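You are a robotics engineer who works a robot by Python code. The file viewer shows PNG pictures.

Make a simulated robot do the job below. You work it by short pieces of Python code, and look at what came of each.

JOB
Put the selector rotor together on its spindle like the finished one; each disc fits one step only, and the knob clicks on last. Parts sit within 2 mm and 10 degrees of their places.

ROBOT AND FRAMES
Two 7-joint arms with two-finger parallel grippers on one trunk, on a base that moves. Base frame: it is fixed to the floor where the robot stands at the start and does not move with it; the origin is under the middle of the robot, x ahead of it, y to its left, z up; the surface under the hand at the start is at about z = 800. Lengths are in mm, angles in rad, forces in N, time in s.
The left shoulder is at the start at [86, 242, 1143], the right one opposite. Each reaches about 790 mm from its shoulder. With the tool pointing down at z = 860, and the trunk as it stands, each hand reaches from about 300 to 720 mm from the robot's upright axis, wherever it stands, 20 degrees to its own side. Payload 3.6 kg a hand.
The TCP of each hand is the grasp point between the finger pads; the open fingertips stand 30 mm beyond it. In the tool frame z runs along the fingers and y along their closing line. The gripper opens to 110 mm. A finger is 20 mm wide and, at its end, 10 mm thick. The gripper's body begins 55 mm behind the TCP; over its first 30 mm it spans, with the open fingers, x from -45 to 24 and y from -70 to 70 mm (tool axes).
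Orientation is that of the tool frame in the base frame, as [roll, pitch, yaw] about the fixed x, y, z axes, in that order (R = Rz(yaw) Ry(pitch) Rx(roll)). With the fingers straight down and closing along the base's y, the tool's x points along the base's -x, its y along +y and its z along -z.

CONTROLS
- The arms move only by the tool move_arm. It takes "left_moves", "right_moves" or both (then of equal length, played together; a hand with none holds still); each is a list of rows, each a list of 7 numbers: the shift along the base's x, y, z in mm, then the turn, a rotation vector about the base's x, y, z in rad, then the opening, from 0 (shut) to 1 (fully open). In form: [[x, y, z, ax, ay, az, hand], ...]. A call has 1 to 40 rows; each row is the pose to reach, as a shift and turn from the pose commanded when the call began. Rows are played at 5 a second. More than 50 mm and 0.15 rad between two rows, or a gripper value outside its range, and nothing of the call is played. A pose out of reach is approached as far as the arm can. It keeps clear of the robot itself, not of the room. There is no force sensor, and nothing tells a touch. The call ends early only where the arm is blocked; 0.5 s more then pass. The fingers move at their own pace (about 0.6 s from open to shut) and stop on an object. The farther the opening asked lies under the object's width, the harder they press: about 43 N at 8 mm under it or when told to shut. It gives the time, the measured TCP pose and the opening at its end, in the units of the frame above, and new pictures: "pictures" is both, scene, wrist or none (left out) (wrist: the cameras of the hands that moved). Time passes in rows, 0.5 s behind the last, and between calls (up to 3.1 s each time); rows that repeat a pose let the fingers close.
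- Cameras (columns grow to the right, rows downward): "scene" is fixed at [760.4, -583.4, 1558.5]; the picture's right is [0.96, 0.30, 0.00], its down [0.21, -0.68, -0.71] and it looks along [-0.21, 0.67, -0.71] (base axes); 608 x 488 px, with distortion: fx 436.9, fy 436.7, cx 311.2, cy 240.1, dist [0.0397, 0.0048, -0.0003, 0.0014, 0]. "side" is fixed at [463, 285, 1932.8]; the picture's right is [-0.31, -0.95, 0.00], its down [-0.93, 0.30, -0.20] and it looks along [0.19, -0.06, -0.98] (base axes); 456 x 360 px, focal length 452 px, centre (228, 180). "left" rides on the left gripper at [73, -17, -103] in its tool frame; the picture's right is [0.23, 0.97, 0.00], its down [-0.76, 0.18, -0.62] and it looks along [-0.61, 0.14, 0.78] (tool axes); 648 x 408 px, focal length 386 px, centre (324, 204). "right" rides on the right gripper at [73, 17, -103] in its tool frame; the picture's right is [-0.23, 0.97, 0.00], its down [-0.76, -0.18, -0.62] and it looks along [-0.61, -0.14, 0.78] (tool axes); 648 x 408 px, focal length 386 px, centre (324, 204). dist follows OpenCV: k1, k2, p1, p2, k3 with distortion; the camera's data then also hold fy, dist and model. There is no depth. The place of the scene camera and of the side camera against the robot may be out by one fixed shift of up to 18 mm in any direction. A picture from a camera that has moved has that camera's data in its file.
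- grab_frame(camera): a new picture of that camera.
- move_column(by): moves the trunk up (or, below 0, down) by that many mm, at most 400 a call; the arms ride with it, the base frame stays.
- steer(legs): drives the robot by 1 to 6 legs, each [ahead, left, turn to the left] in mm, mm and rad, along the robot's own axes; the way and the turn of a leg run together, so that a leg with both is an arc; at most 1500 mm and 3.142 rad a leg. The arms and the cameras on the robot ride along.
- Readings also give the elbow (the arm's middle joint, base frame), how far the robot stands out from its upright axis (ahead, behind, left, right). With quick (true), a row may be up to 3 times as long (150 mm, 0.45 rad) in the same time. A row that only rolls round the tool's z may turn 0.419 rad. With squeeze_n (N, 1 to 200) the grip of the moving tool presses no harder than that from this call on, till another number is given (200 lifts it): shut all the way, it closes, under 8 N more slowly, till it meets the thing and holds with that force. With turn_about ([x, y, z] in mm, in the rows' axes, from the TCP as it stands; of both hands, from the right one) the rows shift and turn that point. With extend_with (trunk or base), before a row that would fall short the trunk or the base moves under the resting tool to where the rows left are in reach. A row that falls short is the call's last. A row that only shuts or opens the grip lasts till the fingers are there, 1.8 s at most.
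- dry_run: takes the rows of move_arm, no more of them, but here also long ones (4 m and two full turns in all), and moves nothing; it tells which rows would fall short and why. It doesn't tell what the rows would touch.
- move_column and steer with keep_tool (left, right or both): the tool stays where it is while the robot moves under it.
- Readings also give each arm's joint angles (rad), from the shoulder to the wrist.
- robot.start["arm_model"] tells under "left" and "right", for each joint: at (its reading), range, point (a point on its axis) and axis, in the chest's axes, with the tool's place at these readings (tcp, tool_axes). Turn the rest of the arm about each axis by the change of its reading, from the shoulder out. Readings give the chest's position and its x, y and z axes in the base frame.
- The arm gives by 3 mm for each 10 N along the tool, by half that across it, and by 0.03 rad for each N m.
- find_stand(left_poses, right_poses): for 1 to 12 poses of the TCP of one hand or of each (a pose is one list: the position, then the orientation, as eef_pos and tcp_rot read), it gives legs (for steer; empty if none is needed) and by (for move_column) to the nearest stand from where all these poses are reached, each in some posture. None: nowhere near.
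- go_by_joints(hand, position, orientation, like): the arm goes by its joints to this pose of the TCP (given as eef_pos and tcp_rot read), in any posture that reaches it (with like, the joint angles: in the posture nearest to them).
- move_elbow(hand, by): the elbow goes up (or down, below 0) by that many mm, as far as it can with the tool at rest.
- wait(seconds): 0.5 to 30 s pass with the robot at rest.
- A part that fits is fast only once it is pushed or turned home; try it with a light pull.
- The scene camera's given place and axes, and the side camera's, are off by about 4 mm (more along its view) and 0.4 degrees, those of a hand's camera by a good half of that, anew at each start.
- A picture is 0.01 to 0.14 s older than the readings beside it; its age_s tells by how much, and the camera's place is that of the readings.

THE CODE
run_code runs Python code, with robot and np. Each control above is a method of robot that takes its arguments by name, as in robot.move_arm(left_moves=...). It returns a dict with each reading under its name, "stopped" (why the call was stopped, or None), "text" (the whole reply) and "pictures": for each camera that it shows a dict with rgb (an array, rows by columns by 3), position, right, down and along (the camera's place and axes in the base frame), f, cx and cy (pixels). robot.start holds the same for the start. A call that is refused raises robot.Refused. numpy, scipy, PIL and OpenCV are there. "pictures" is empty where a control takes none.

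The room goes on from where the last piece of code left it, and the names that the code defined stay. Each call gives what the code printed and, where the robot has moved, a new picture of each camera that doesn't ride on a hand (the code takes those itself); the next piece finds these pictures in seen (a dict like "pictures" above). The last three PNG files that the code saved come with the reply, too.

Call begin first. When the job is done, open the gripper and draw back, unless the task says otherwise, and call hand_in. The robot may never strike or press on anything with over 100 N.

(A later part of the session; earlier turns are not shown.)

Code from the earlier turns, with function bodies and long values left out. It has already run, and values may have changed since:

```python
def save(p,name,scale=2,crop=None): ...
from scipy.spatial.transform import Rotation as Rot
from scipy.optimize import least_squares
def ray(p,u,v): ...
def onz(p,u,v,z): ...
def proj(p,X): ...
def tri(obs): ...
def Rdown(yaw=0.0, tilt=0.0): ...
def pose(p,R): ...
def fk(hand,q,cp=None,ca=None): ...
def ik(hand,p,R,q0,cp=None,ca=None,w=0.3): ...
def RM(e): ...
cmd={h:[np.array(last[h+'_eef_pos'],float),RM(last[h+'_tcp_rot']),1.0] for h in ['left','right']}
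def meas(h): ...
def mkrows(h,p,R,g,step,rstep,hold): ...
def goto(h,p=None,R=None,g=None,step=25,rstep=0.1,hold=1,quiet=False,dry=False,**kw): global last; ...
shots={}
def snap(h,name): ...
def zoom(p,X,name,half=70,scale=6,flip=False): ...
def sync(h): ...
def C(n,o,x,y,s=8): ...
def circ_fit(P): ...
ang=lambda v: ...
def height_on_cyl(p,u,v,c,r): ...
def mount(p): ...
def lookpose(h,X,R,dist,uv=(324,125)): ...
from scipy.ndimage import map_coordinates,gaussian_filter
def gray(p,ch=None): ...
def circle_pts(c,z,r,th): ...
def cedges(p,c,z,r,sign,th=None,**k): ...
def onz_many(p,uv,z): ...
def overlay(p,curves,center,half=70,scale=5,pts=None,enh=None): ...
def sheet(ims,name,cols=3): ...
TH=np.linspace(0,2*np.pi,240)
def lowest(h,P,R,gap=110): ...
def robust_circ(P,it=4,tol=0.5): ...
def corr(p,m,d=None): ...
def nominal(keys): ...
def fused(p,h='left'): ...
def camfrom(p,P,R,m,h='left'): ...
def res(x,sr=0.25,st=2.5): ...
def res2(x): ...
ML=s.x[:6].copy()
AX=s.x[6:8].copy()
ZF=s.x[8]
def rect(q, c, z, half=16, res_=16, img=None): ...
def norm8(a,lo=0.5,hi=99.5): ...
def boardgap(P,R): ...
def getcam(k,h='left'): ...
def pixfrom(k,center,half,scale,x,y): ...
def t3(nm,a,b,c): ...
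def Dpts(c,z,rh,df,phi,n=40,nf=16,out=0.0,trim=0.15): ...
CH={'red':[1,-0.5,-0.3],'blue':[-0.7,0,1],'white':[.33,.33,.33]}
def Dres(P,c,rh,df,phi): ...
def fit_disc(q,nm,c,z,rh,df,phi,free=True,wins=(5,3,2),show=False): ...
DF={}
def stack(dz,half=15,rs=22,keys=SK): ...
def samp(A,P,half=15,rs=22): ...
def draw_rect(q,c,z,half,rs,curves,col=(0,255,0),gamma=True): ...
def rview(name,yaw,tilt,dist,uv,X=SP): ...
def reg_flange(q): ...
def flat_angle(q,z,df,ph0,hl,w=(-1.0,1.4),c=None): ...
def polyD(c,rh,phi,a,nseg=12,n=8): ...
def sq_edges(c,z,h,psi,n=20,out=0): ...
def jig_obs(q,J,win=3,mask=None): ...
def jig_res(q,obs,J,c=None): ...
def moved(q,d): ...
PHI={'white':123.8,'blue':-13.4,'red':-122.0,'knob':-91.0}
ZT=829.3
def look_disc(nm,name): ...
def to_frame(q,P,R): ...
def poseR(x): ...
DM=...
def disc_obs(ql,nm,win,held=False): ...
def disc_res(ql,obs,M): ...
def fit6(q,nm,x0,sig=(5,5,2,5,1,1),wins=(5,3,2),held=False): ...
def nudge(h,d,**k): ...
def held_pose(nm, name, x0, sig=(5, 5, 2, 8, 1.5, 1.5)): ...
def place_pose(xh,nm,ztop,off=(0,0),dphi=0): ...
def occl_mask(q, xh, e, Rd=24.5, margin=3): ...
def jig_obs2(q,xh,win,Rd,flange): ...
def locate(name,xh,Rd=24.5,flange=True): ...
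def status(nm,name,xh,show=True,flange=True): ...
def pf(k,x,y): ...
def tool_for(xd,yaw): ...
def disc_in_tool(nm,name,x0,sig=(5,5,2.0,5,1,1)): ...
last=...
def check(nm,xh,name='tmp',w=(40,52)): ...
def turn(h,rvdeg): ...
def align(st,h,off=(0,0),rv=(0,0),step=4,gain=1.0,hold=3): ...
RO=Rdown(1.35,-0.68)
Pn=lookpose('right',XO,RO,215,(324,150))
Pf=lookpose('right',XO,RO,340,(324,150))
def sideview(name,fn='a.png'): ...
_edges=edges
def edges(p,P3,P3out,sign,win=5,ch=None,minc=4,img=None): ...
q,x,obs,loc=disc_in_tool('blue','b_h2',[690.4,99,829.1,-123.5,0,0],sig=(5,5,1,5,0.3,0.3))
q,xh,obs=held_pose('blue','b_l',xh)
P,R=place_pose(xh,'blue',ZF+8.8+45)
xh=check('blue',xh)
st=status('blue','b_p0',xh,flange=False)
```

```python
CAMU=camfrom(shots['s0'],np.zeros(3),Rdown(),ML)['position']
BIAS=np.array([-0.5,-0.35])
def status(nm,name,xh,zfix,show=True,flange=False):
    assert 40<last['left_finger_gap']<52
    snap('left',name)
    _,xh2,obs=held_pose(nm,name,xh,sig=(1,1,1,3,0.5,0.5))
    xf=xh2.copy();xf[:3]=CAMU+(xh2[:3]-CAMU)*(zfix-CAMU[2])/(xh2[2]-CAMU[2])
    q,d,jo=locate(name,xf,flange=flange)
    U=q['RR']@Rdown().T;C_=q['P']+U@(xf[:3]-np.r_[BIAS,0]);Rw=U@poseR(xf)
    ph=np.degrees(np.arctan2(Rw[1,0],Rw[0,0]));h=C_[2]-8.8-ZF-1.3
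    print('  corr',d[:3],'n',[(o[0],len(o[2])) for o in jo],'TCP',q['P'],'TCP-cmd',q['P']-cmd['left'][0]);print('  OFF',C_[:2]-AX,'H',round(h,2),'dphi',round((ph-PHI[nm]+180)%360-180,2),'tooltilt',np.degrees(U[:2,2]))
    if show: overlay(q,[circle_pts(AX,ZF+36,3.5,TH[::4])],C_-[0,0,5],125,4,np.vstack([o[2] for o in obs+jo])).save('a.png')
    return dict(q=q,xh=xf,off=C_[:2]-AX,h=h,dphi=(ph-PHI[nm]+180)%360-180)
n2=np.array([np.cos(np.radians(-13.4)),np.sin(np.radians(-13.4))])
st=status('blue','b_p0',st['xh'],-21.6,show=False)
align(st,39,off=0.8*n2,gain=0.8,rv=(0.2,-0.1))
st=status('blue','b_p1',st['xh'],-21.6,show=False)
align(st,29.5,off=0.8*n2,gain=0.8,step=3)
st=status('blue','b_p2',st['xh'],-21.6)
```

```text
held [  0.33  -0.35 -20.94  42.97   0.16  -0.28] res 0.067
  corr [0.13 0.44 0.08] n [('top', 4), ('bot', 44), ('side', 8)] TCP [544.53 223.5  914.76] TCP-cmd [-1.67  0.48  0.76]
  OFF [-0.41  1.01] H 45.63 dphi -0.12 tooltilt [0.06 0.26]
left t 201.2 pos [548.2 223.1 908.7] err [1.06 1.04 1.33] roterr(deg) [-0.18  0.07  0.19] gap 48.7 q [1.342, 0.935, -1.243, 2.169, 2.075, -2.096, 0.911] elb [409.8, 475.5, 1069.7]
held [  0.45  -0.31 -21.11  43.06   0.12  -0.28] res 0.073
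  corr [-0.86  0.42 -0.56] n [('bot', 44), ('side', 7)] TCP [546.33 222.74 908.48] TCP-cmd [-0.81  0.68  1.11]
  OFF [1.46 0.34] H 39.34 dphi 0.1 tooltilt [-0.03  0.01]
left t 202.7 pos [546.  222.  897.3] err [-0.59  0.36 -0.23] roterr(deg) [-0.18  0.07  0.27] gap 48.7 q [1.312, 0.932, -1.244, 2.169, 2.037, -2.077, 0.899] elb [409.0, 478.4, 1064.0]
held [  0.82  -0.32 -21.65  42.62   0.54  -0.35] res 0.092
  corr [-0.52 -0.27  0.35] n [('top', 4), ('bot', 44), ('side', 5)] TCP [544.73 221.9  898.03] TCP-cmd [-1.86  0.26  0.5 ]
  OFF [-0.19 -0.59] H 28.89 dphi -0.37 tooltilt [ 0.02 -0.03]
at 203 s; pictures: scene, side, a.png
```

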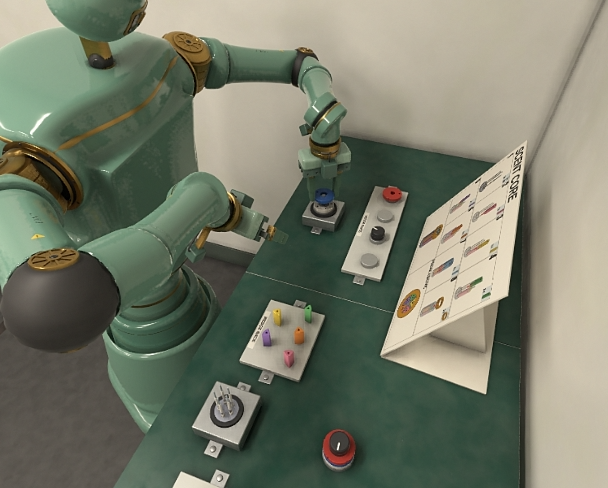

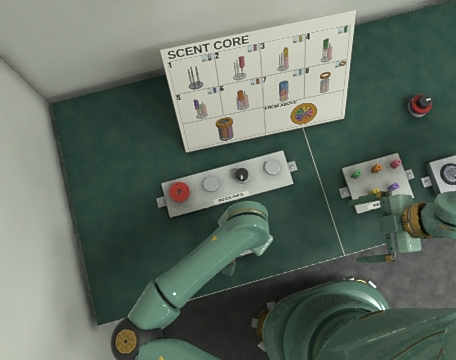

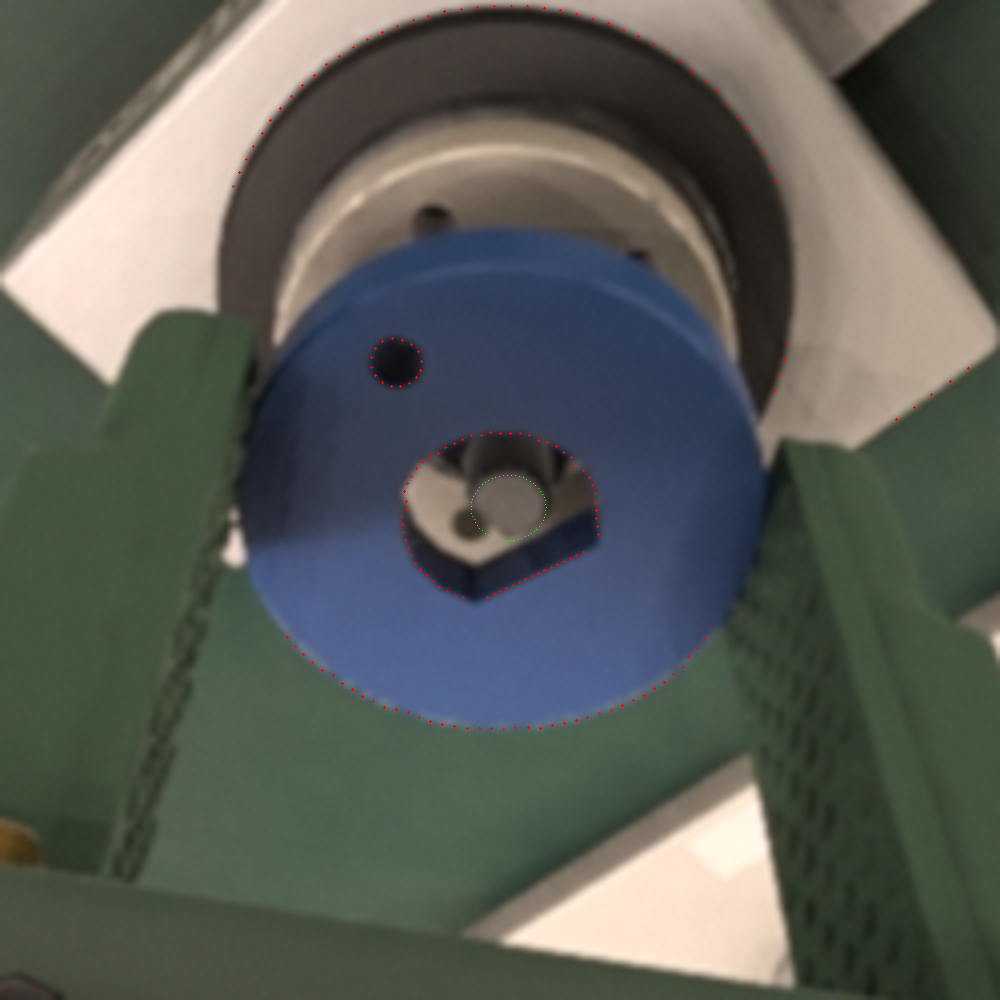

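```python
align(st,28.3,off=0.7*n2,gain=0.8)
st=status('blue','b_p3',st['xh'],-21.6,show=False)
align(st,23.5,off=0.6*n2,gain=0.5,step=1.5)
st=status('blue','b_p4',st['xh'],-21.6,show=False)
if st['h']<24.6:
    align(st,19.7,off=0*n2,gain=0.5,step=1.5)
    st=status('blue','b_p5',st['xh'],-21.6)
```

```text
left t 203.6 pos [544.7 221.6 897.3] err [-2.59 -0.38  0.36] roterr(deg) [-0.18  0.07 -0.03] gap 48.7 q [1.312, 0.929, -1.246, 2.164, 2.033, -2.077, 0.899] elb [408.6, 475.6, 1061.1]
held [  0.82  -0.32 -21.66  42.65   0.61  -0.35] res 0.076
  corr [0.1  0.   0.15] n [('top', 5), ('bot', 44), ('side', 5)] TCP [545.73 221.1  897.31] TCP-cmd [-1.56 -0.89  0.37]
  OFF [ 0.82 -1.38] H 28.17 dphi -0.35 tooltilt [-0.05 -0.04]
left t 205.1 pos [547.5 221.1 891.8] err [ 0.33 -1.5  -0.47] roterr(deg) [-0.1   0.05  0.31] gap 48.7 q [1.299, 0.929, -1.246, 2.159, 2.016, -2.066, 0.895] elb [408.5, 474.6, 1059.4]
held [  0.84  -0.31 -21.68  42.71   0.66  -0.36] res 0.076
  corr [-0.45  0.5   0.19] n [('bot', 44), ('side', 4)] TCP [546.3  221.82 892.23] TCP-cmd [-0.87 -0.79 -0.03]
  OFF [ 1.4  -0.63] H 23.09 dphi 0.21 tooltilt [-0.01 -0.12]
left t 206.4 pos [544.9 220.5 887.6] err [-1.57 -2.42 -1.27] roterr(deg) [-0.07  0.21  0.42] gap 48.7 q [1.29, 0.929, -1.248, 2.161, 2.004, -2.061, 0.894] elb [409.0, 476.5, 1059.4]
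held [  1.    -0.28 -21.81  42.65   0.73  -0.2 ] res 0.112
  corr [-0.18  0.45  0.36] n [('bot', 44), ('side', 4)] TCP [545.12 221.31 888.93] TCP-cmd [-1.34 -1.61  0.06]
  OFF [ 0.26 -1.2 ] H 19.8 dphi 0.17 tooltilt [ 0.06 -0.1 ]
at 206 s; pictures: scene, side, a.png
```

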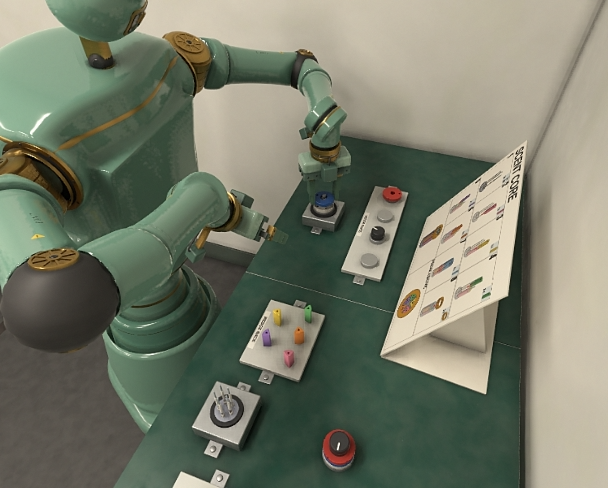

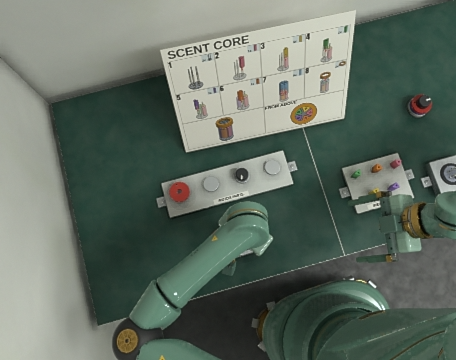

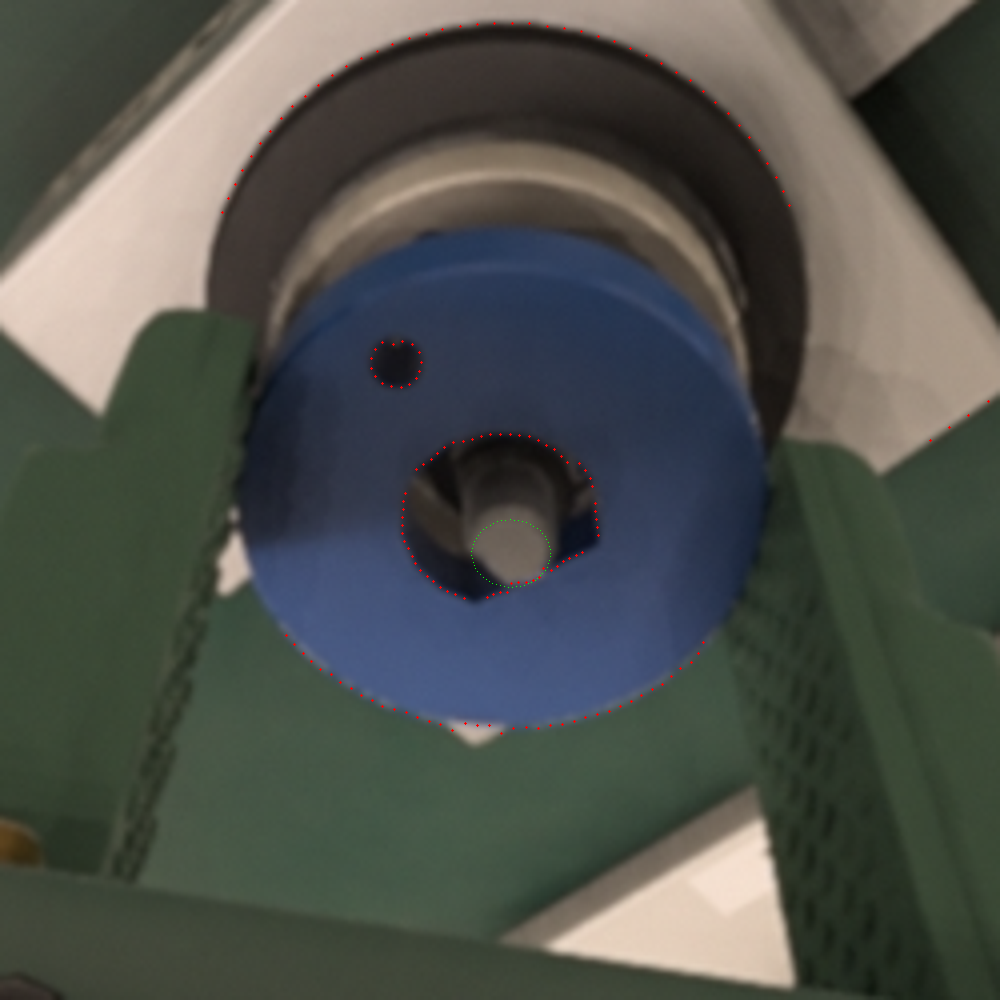

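```python
nudge('left',[-0.1,0.9,-0.5],hold=3)
st=status('blue','b_p6',st['xh'],-21.6,show=False)
if np.linalg.norm(st['off'])<0.6:
    nudge('left',[0,0,-4],step=1,hold=2)
    st=status('blue','b_p7',st['xh'],-21.6)
```

```text
left t 207.3 pos [545.3 222.  887.8] err [-1.07 -1.82 -0.57] roterr(deg) [-0.01  0.12  0.42] gap 48.7 q [1.288, 0.93, -1.246, 2.161, 2.0, -2.058, 0.888] elb [406.8, 474.5, 1055.3]
held [  0.74  -0.29 -21.45  42.79   0.67  -0.07] res 0.077
  corr [-0.38  0.05 -0.04] n [('bot', 44)] TCP [545.29 222.24 888.03] TCP-cmd [-1.07 -1.58 -0.35]
  OFF [ 0.45 -0.19] H 18.89 dphi 0.29 tooltilt [ 0.   -0.16]
left t 208.6 pos [545.4 222.1 884.8] err [-0.97 -1.72  0.43] roterr(deg) [-0.1   0.05  0.42] gap 48.7 q [1.276, 0.93, -1.246, 2.159, 1.986, -2.051, 0.881] elb [406.1, 476.6, 1054.4]
held [  0.66  -0.3  -21.31  42.68   0.61  -0.01] res 0.081
  corr [-0.27  0.3   0.31] n [('bot', 44), ('side', 5)] TCP [545.06 222.7  884.93] TCP-cmd [-1.3  -1.11  0.55]
  OFF [0.23 0.26] H 15.79 dphi 0.24 tooltilt [-0.01 -0.08]
at 209 s; pictures: scene, side, a.png
```

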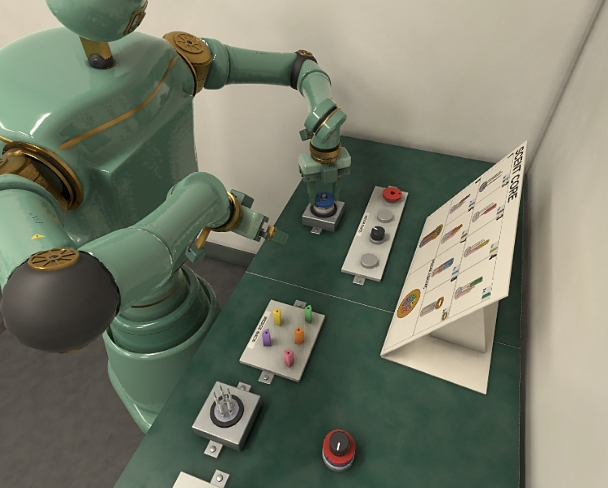

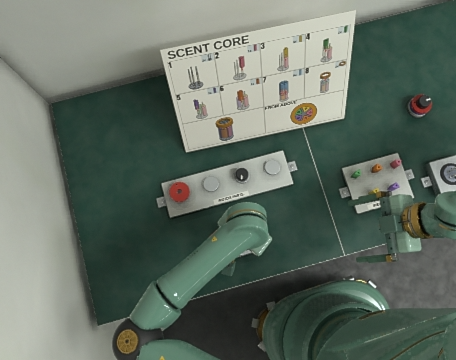

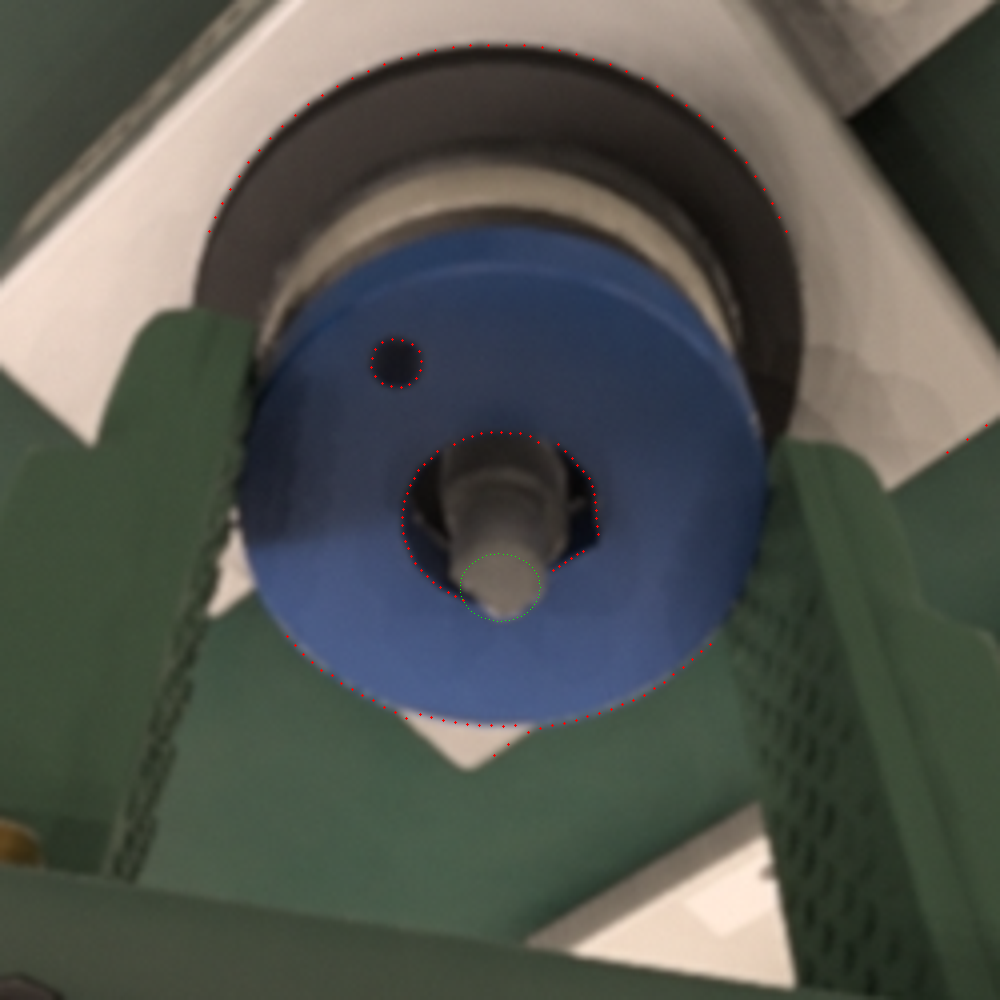

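```python
nudge('left',[0,0,-3],step=1,hold=2)
st=status('blue','b_p8',st['xh'],-21.6,show=False)
if st['h']<13.9:
    nudge('left',[0,0,-5],step=1,hold=2)
    st=status('blue','b_p9',st['xh'],-21.6,show=False)
    nudge('left',[0,0,-3],step=1,hold=2)
    st=status('blue','b_p10',st['xh'],-21.6)
```

```text
left t 209.8 pos [546.2 222.4 882.6] err [-0.17 -1.42  1.23] roterr(deg) [-0.01  0.12  0.42] gap 48.7 q [1.269, 0.929, -1.246, 2.155, 1.976, -2.047, 0.876] elb [406.4, 473.9, 1054.4]
held [  0.46  -0.34 -21.09  42.8    0.67   0.13] res 0.114
  corr [-0.97 -0.23 -0.13] n [('bot', 44), ('side', 6)] TCP [545.2  222.49 882.34] TCP-cmd [-1.17 -1.33  0.97]
  OFF [0.31 0.11] H 13.2 dphi 0.35 tooltilt [ 0.03 -0.12]
left t 211.2 pos [546.2 223.  877. ] err [-0.17 -0.82  0.63] roterr(deg) [-0.26  0.09  0.42] gap 48.7 q [1.253, 0.932, -1.244, 2.152, 1.958, -2.033, 0.864] elb [401.6, 474.4, 1052.1]
held [  0.92  -0.18 -22.16  43.14   0.81   0.38] res 0.103
  corr [-0.92 -0.4   0.63] n [('bot', 44), ('side', 8), ('side', 8)] TCP [545.04 222.82 877.79] TCP-cmd [-1.33 -0.99  1.42]
  OFF [0.08 0.49] H 8.66 dphi 0.68 tooltilt [0.   0.14]
left t 212.3 pos [546.  223.  876.9] err [-0.37 -0.82  3.53] roterr(deg) [-0.28  0.01  0.36] gap 48.7 q [1.253, 0.932, -1.244, 2.152, 1.955, -2.032, 0.864] elb [401.6, 474.4, 1052.1]
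held [  0.42  -0.21 -21.23  43.14   0.96   1.07] res 0.105
  corr [-0.89 -0.34  0.6 ] n [('bot', 44), ('side', 8), ('side', 9)] TCP [544.87 222.78 877.64] TCP-cmd [-1.5  -1.04  4.27]
  OFF [0.03 0.48] H 8.51 dphi 0.67 tooltilt [-0.06  0.13]
at 212 s; pictures: scene, side, a.png
```

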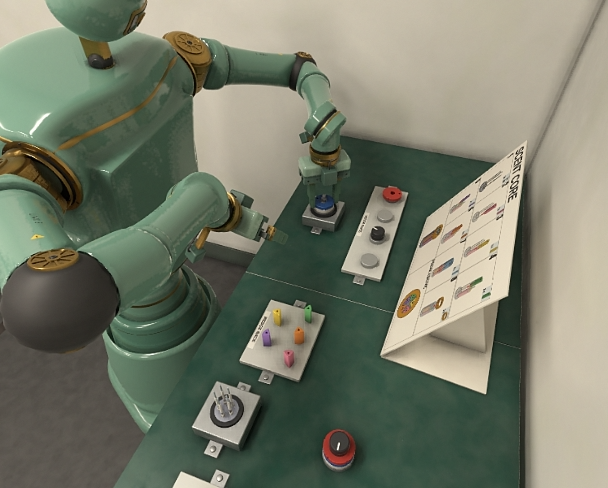

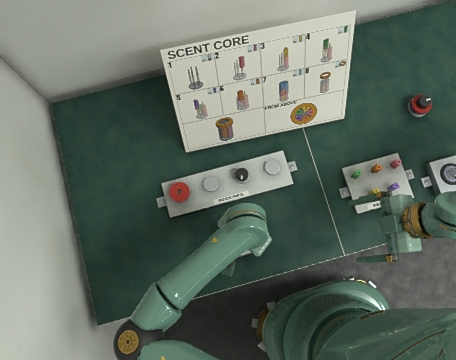

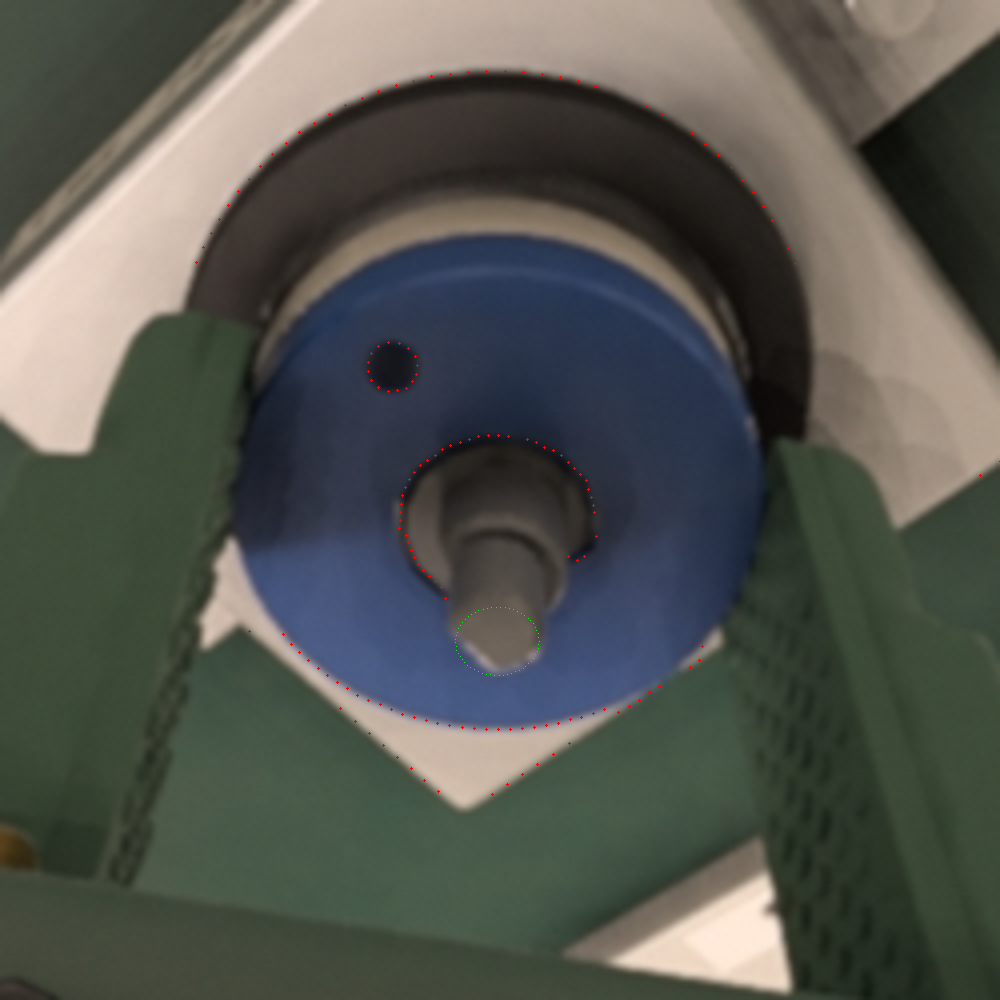

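```python
nudge('left',[-0.3,0,3.8],step=2,hold=1)
goto('left',g=0.58,hold=4)
nudge('left',[0,0,20],step=5,hold=0)
nudge('left',[0,0,40],step=12,hold=0)
yawr=np.radians(-56-(PHI['red']+172.6));print(np.degrees(yawr))
Rg=Rdown(yawr);c=DF['red'][:2];print(boardgap(np.array([c[0],c[1],851]),Rg))
goto('left',[c[0],c[1],930],Rg,g=0.6,hold=0);sync('left')
goto('right',Pf,RO,hold=0);sync('right')
goto('right',Pn,RO,step=15,hold=3);sync('right')
sideview('side_b','b.png')
goto('right',Pf,RO,hold=0);sync('right')
goto('left',[c[0],c[1],870],Rg,step=15,hold=3);sync('left')
q,x,obs,loc=disc_in_tool('red','r_h1',[c[0],c[1],ZT,-172.6,0,0],sig=(5,5,1,5,0.3,0.3))
nudge('left',q['RR']@((loc-[0,-0.25,22.3])*[.7,.7,1]),step=6,hold=3)
q,x,obs,loc=disc_in_tool('red','r_h2',x,sig=(5,5,1,5,0.3,0.3))
overlay(q,[],x[:3],130,4,np.vstack([o[2] for o in obs])).save('a.png')
```

```text
left t 213.0 pos [546.  222.9 877. ] err [-0.07 -0.92 -0.17] roterr(deg) [-0.25 -0.04  0.36] gap 48.7 q [1.255, 0.932, -1.246, 2.155, 1.957, -2.033, 0.867] elb [401.6, 474.4, 1052.1]
left t 214.4 pos [545.  223.5 878.2] err [-1.07 -0.32  1.03] roterr(deg) [-0.25 -0.04 -0.04] gap 64.0 q [1.255, 0.934, -1.246, 2.157, 1.958, -2.035, 0.859] elb [405.3, 476.0, 1048.2]
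left t 215.6 pos [545.3 223.3 898.4] err [-0.77 -0.52  1.23] roterr(deg) [-0.25 -0.04 -0.04] gap 64.0 q [1.318, 0.942, -1.25, 2.173, 2.035, -2.066, 0.892] elb [404.7, 477.0, 1066.2]
left t 216.9 pos [545.  223.3 937.1] err [-1.07 -0.52 -0.07] roterr(deg) [-0.31  0.05 -0.04] gap 64.0 q [1.445, 0.953, -1.26, 2.189, 2.185, -2.126, 0.949] elb [413.7, 479.1, 1089.2]
-106.6
39.2
left t 219.2 pos [697.3 334.4 931.1] err [-1.12 -1.25  1.1 ] roterr(deg) [-0.39  0.08  0.17] gap 65.8 q [1.316, 0.794, -0.93, 1.443, 2.07, -2.309, -0.506] elb [436.1, 448.4, 1056.9]
right t 220.2 pos [480.5  37.9 934.3] err [-0.23 -0.34 -1.98] roterr(deg) [0.01 0.03 0.28] gap 110.1 q [1.941, 0.415, -1.976, 2.32, -2.412, 0.791, -2.487] elb [513.0, -343.6, 1185.8]
right t 222.7 pos [520.6 147.5 890. ] err [ 0.5  -0.72 -1.8 ] roterr(deg) [0.01 0.03 0.28] gap 110.1 q [1.81, 0.065, -1.962, 1.874, -2.328, 0.719, -2.539] elb [530.7, -234.8, 1148.7]
right t 224.2 pos [482.2  37.8 932.7] err [ 1.47 -0.44 -3.58] roterr(deg) [-0.08 -0.1   0.17] gap 110.1 q [1.941, 0.417, -1.981, 2.316, -2.417, 0.784, -2.484] elb [509.4, -345.5, 1186.3]
left t 225.6 pos [698.9 334.5 868.7] err [ 0.48 -1.15 -1.3 ] roterr(deg) [-0.21 -0.09  0.23] gap 65.8 q [1.161, 0.745, -0.853, 1.4, 1.862, -2.178, -0.639] elb [428.6, 437.4, 1020.8]
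disc [ 698.27  335.62  828.11 -172.93    0.65    0.34] res 0.052 tcp [698.73 334.87 869.5 ] disc-tcp [ -0.46   0.75 -41.39] in tool [ 0.75 -0.76 41.39] normal in tool [-0.74  0.66]
left t 227.1 pos [698.6 335.8 850.5] err [ 0.35 -0.37 -0.41] roterr(deg) [-0.21 -0.09  0.23] gap 65.8 q [1.122, 0.735, -0.845, 1.381, 1.803, -2.126, -0.688] elb [425.1, 433.0, 1015.0]
disc [ 698.27  335.6   828.61 -172.86    0.88    0.32] res 0.076 tcp [698.34 335.8  850.83] disc-tcp [ -0.07  -0.2  -22.23] in tool [-0.14 -0.07 22.23] normal in tool [-0.94  0.71]
at 227 s; pictures: scene, side, b.png, a.png
```

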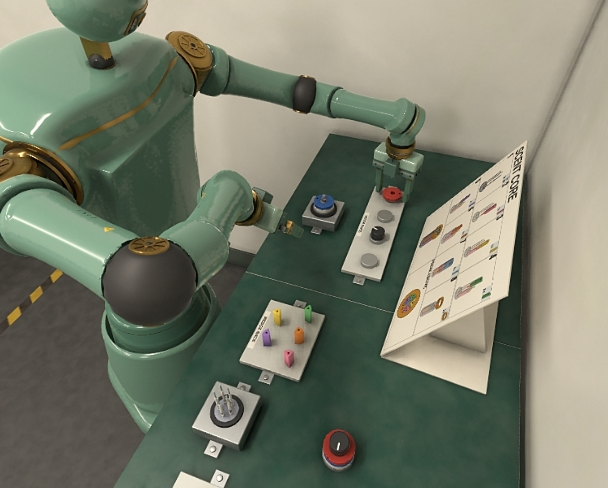

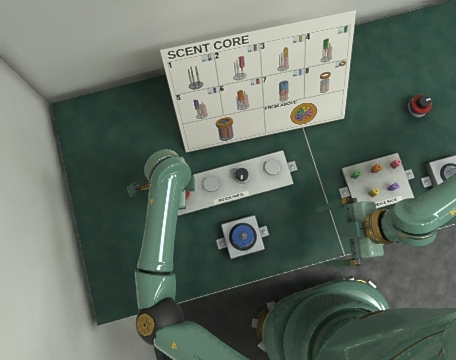

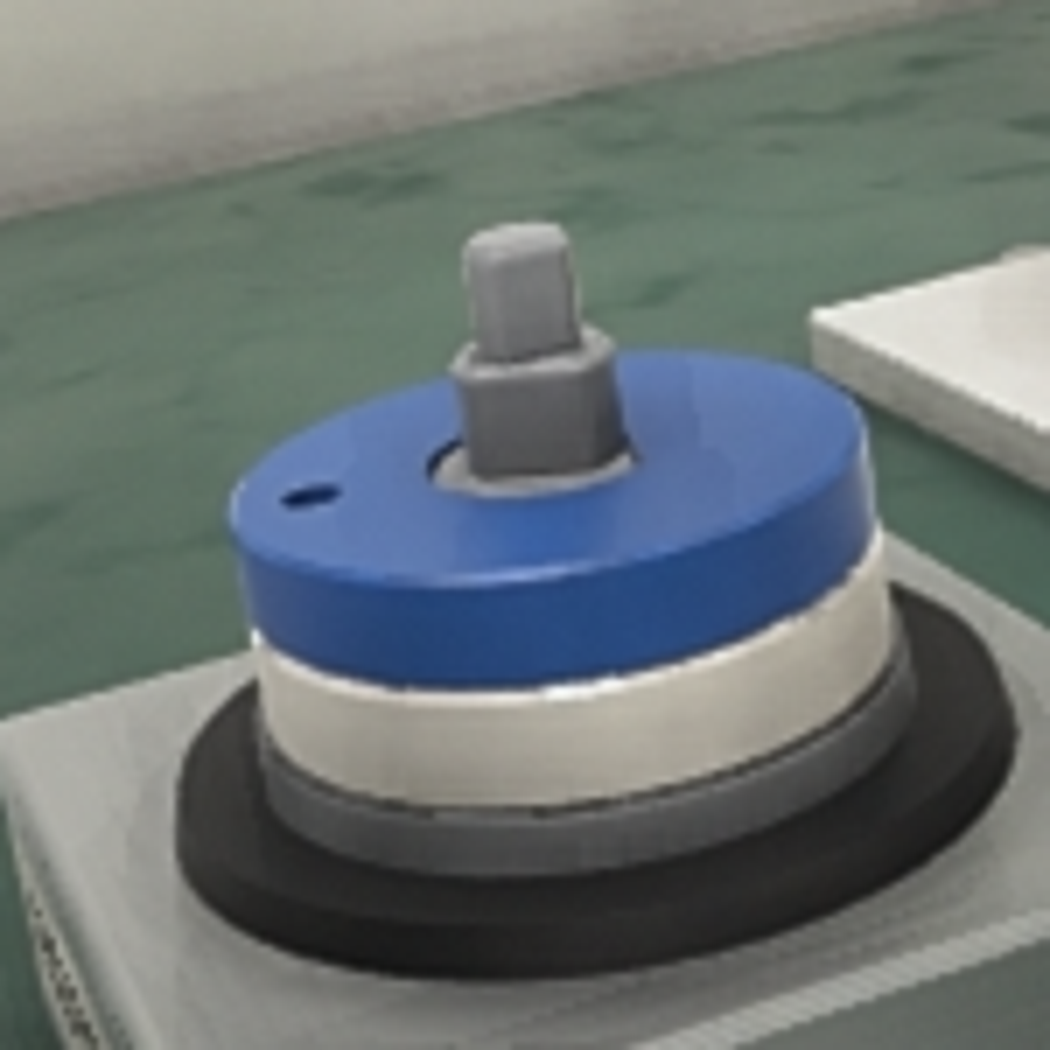

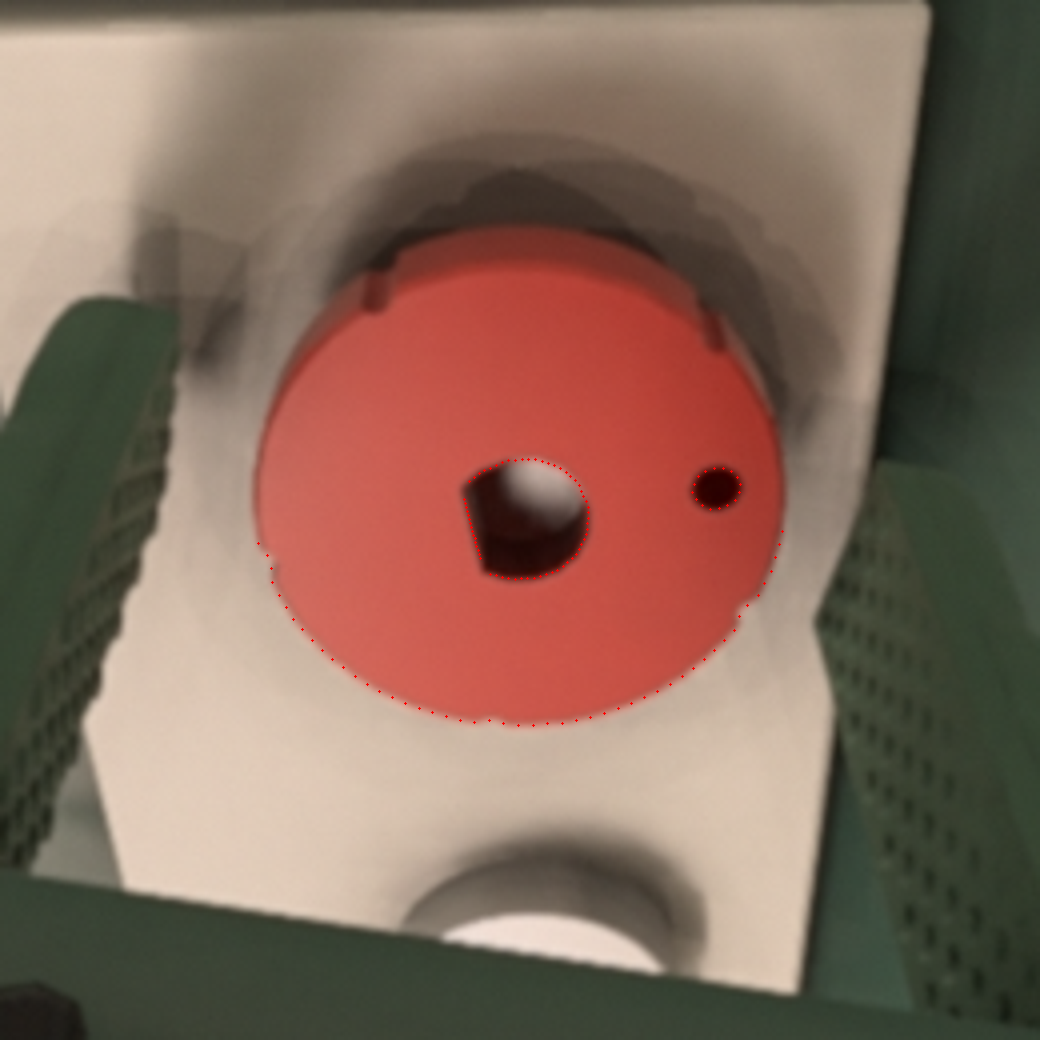

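```python
nudge('left',[0,0,-0.3],g=0.48,hold=2)
goto('left',g=0.0,hold=6)
xh=np.array([0,-0.25,-21.7,-172.8+106.6,0,0]);xh=check('red',xh,'r_g')
nudge('left',[0,0,8],step=3,hold=1);xh=check('red',xh,'r_l')
nudge('left',[-8,0,18],step=5,hold=1);xh=check('red',xh,'r_l')
P,R=place_pose(xh,'red',ZF+8.8+45);print(P,np.degrees(Rot.from_matrix(R@Rdown().T).as_rotvec()))
goto('left',[632,270,876],R,step=7,rstep=0.06,hold=1);xh=check('red',xh)
goto('left',[622,230,914],R,step=8,hold=1);xh=check('red',xh)
goto('left',[P[0]+1.2,P[1]+0.8,914],R,step=7,hold=3);xh=check('red',xh)
st=status('red','r_p0',xh,-21.7)
```

```text
left t 228.1 pos [697.5 336.1 849.9] err [-0.75 -0.07 -0.71] roterr(deg) [-0.21 -0.09  0.23] gap 52.6 q [1.121, 0.735, -0.845, 1.381, 1.801, -2.126, -0.686] elb [425.1, 433.0, 1015.0]
left t 229.9 pos [698.8 336.9 850.2] err [ 0.55  0.73 -0.41] roterr(deg) [-0.27  0.11  0.22] gap 48.7 q [1.121, 0.735, -0.845, 1.377, 1.803, -2.126, -0.689] elb [425.1, 433.0, 1015.0]
held [  0.1   -0.29 -21.25 -66.27  -0.72   1.18] res 0.075
left t 231.1 pos [700.3 336.6 859. ] err [2.05 0.43 0.39] roterr(deg) [-0.27  0.11  0.22] gap 48.7 q [1.138, 0.742, -0.85, 1.388, 1.829, -2.147, -0.67] elb [428.1, 436.2, 1014.7]
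held [  0.29  -0.3  -21.37 -65.76  -0.51   1.55] res 0.042
left t 232.1 pos [690.5 335.1 876.7] err [ 0.25 -1.07  0.09] roterr(deg) [-0.27  0.11  0.22] gap 48.7 q [1.162, 0.78, -0.866, 1.456, 1.902, -2.192, -0.6] elb [422.8, 442.8, 1024.1]
held [  0.41  -0.12 -22.05 -66.86  -0.3   -0.01] res 0.138
[545.51 221.84 913.29] [  0.     0.   -55.14]
left t 235.7 pos [632.7 269.2 876.3] err [ 0.7 -0.8  0.3] roterr(deg) [0.14 0.21 0.22] gap 48.7 q [1.208, 0.852, -1.066, 1.784, 1.97, -2.121, 0.59] elb [417.4, 460.9, 1036.2]
held [  0.63   0.02 -22.47 -66.97  -0.78   0.09] res 0.106
left t 238.0 pos [621.1 228.1 913.5] err [-0.9 -1.9 -0.5] roterr(deg) [0.14 0.21 0.22] gap 48.7 q [1.34, 0.803, -1.15, 1.859, 2.1, -2.192, 0.787] elb [439.3, 449.4, 1056.9]
held [  1.48   0.31 -23.9  -66.66   0.17  -1.8 ] res 0.165
left t 240.8 pos [546.6 221.5 914.5] err [-0.11 -1.14  0.5 ] roterr(deg) [0.14 0.21 0.22] gap 48.7 q [1.312, 0.92, -1.18, 2.175, 2.129, -2.169, 0.986] elb [412.1, 474.1, 1063.2]
held [  0.11  -0.38 -21.01 -65.89  -0.04   0.1 ] res 0.052
held [  0.    -0.41 -20.83 -65.84  -0.04   0.22] res 0.053
  corr [-1.1  -0.39  0.09] n [('top', 5), ('bot', 44), ('side', 8)] TCP [544.76 220.94 914.85] TCP-cmd [-1.95 -1.7   0.85]
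  OFF [-0.34 -1.26] H 45.61 dphi 1.24 tooltilt [ 0.21 -0.08]
at 241 s; pictures: scene, side, a.png
```

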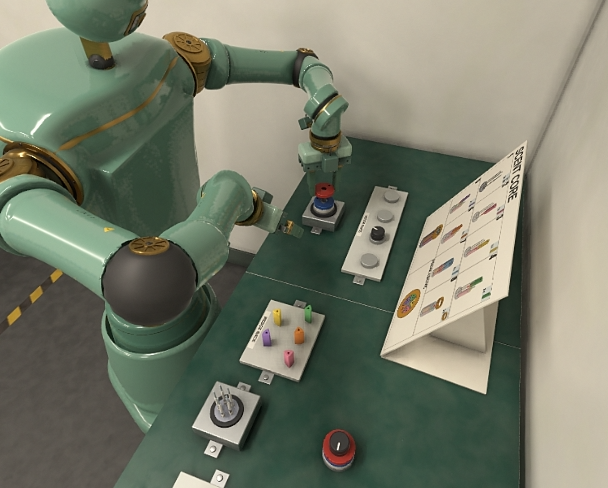

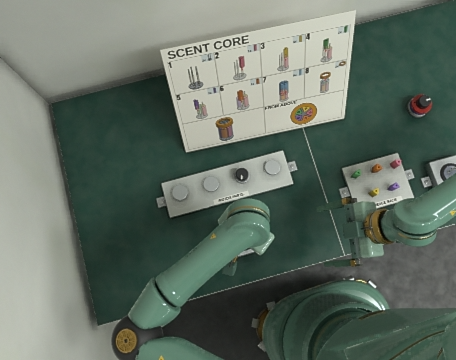

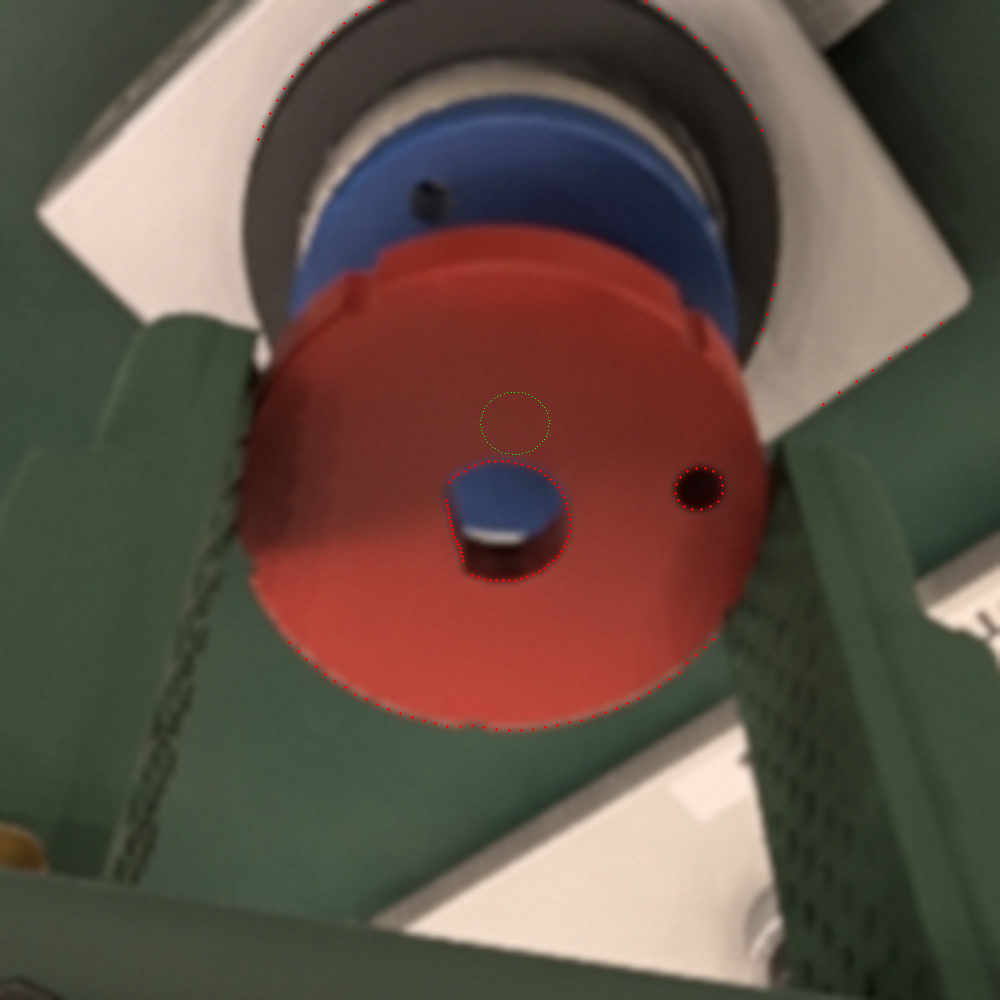

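```python
n3=np.array([np.cos(np.radians(-122)),np.sin(np.radians(-122))]);B0=np.array([0.05,0.15])
def hstat(name,show=False):
    global st
    st=status('red',name,st['xh'],-21.6,show=show)
align(st,39.5,off=B0+0.7*n3,gain=0.7,rv=(-0.1,-0.15),step=2);hstat('r_p1')
align(st,38.3,off=B0+0.7*n3,gain=0.7,step=2);hstat('r_p2')
if np.linalg.norm(st['off']-B0-0.7*n3)<0.8:
    align(st,33,off=B0+0.5*n3,gain=0.4,step=1.2);hstat('r_p3',True)
```

```text
left t 242.3 pos [546.4 221.9 907.2] err [-0.33 -1.31 -0.69] roterr(deg) [-0.26 -0.14  0.11] gap 48.7 q [1.278, 0.925, -1.166, 2.178, 2.086, -2.15, 0.944] elb [405.8, 476.2, 1056.5]
held [  0.24  -0.32 -21.17 -65.72  -0.12   0.12] res 0.075
  corr [-0.29 -0.03  0.3 ] n [('top', 4), ('bot', 44), ('side', 7)] TCP [545.56 222.28 907.64] TCP-cmd [-1.17 -0.92 -0.25]
  OFF [ 0.65 -0.05] H 38.52 dphi 0.37 tooltilt [-0.29  0.36]
left t 243.2 pos [544.6 220.9 907.3] err [-1.45 -2.03 -0.37] roterr(deg) [-0.26 -0.13  0.37] gap 48.7 q [1.278, 0.925, -1.168, 2.182, 2.086, -2.15, 0.948] elb [405.8, 476.2, 1056.5]
held [  0.3   -0.3  -21.28 -65.77  -0.2    0.07] res 0.073
  corr [-0.35  0.41  0.2 ] n [('top', 5), ('bot', 44), ('side', 7)] TCP [544.61 221.77 907.65] TCP-cmd [-1.44 -1.17 -0.02]
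  OFF [-0.3  -0.55] H 38.53 dphi 0.37 tooltilt [-0.28  0.31]
left t 244.9 pos [544.5 221.4 902.7] err [-1.58 -1.64  0.55] roterr(deg) [-0.2  -0.23  0.01] gap 48.7 q [1.262, 0.925, -1.166, 2.18, 2.066, -2.142, 0.93] elb [408.8, 475.2, 1052.5]
held [  0.36  -0.24 -21.42 -65.97  -0.35  -0.15] res 0.075
  corr [-0.5  -0.17 -0.62] n [('top', 5), ('bot', 44), ('side', 6)] TCP [544.12 221.89 902.63] TCP-cmd [-1.96 -1.15  0.48]
  OFF [-0.78 -0.38] H 33.5 dphi -0.41 tooltilt [-0.28  0.31]
at 245 s; pictures: scene, side, a.png
```

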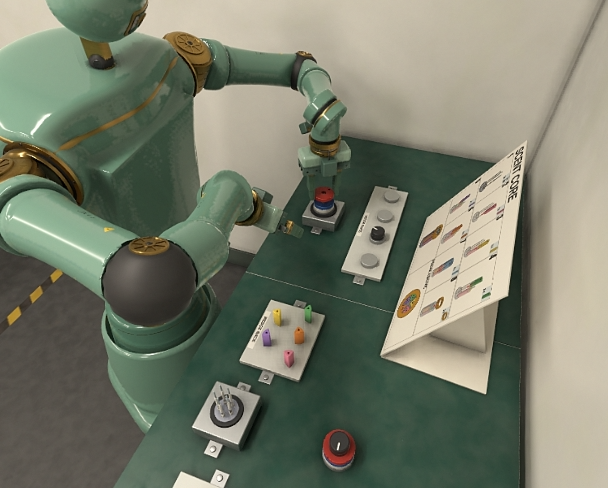

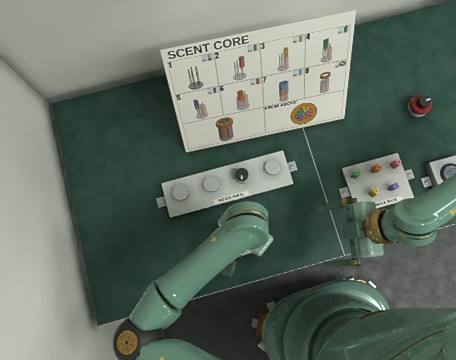

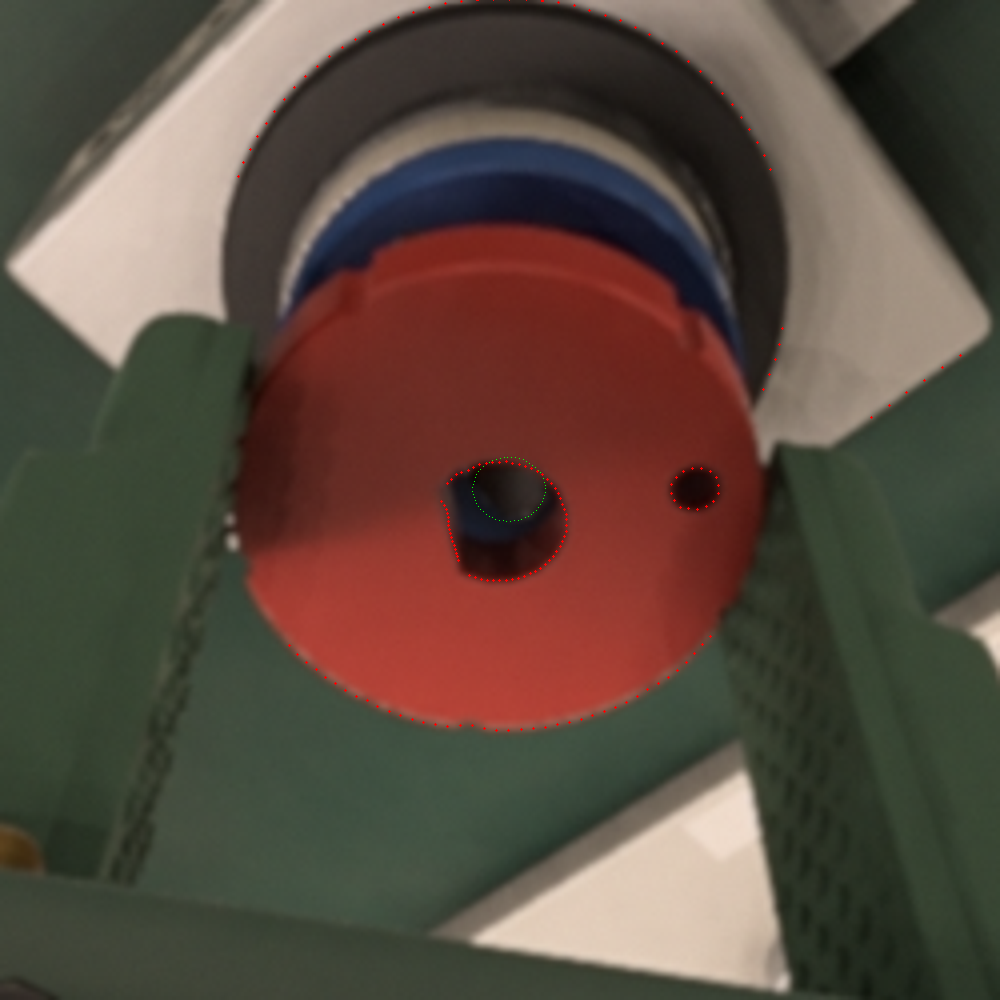

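```python
st['dphi']=0
align(st,28.6,off=B0,gain=0.7,step=1.5);hstat('r_p4')
if np.linalg.norm(st['off']-B0)>0.45:
    st['dphi']=0;align(st,28.1,off=B0,gain=0.7,step=1.5);hstat('r_p5')
if np.linalg.norm(st['off']-B0)<0.6:
    nudge('left',[0,0,-4],step=1,hold=2);hstat('r_p6',True)
```

```text
left t 246.4 pos [545.2 222.7 898.1] err [-1.46 -0.71  0.86] roterr(deg) [-0.2  -0.23  0.01] gap 48.7 q [1.248, 0.927, -1.164, 2.175, 2.049, -2.133, 0.918] elb [406.8, 475.4, 1050.6]
held [  0.3   -0.29 -21.27 -65.79  -0.31   0.03] res 0.084
  corr [-0.34  0.09 -0.01] n [('bot', 44), ('side', 5)] TCP [544.71 223.   898.35] TCP-cmd [-1.95 -0.42  1.11]
  OFF [-0.21  0.67] H 29.23 dphi -0.27 tooltilt [-0.25  0.35]
left t 247.3 pos [545.6 221.1 896.8] err [-1.25 -1.95  0.68] roterr(deg) [-0.2  -0.23  0.01] gap 48.7 q [1.244, 0.922, -1.164, 2.171, 2.044, -2.131, 0.916] elb [405.1, 474.1, 1049.5]
held [  0.31  -0.29 -21.25 -65.73  -0.31   0.14] res 0.085
  corr [-0.41  0.37  0.01] n [('top', 4), ('bot', 44), ('side', 5)] TCP [545.46 222.15 896.92] TCP-cmd [-1.39 -0.91  0.81]
  OFF [ 0.56 -0.2 ] H 27.8 dphi -0.11 tooltilt [-0.28  0.34]
at 247 s; pictures: scene, side
```

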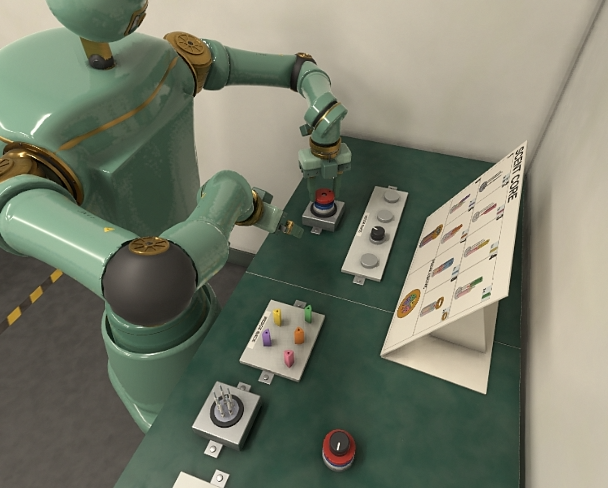

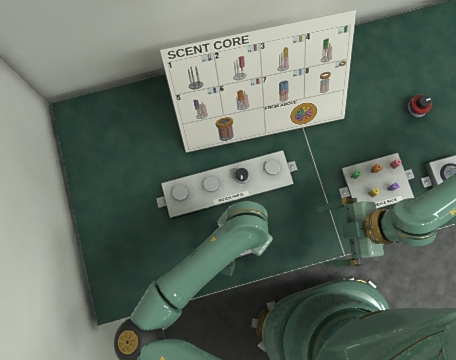

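```python
nudge('left',[-0.15,0.15,-4],step=0.8,hold=2);hstat('r_p6',True)
```

```text
left t 249.0 pos [545.9 222.3 893.7] err [-0.8  -0.9   1.58] roterr(deg) [-0.34 -0.32  0.07] gap 48.7 q [1.23, 0.927, -1.161, 2.173, 2.025, -2.121, 0.906] elb [403.3, 473.4, 1050.0]
held [  0.05  -0.39 -20.83 -65.77  -0.18   0.28] res 0.057
  corr [-0.89 -0.   -0.32] n [('bot', 44), ('side', 4)] TCP [544.85 222.92 893.22] TCP-cmd [-1.85 -0.28  1.1 ]
  OFF [-0.05  0.53] H 24.1 dphi -0.21 tooltilt [-0.41  0.46]
at 249 s; pictures: scene, side, a.png
```

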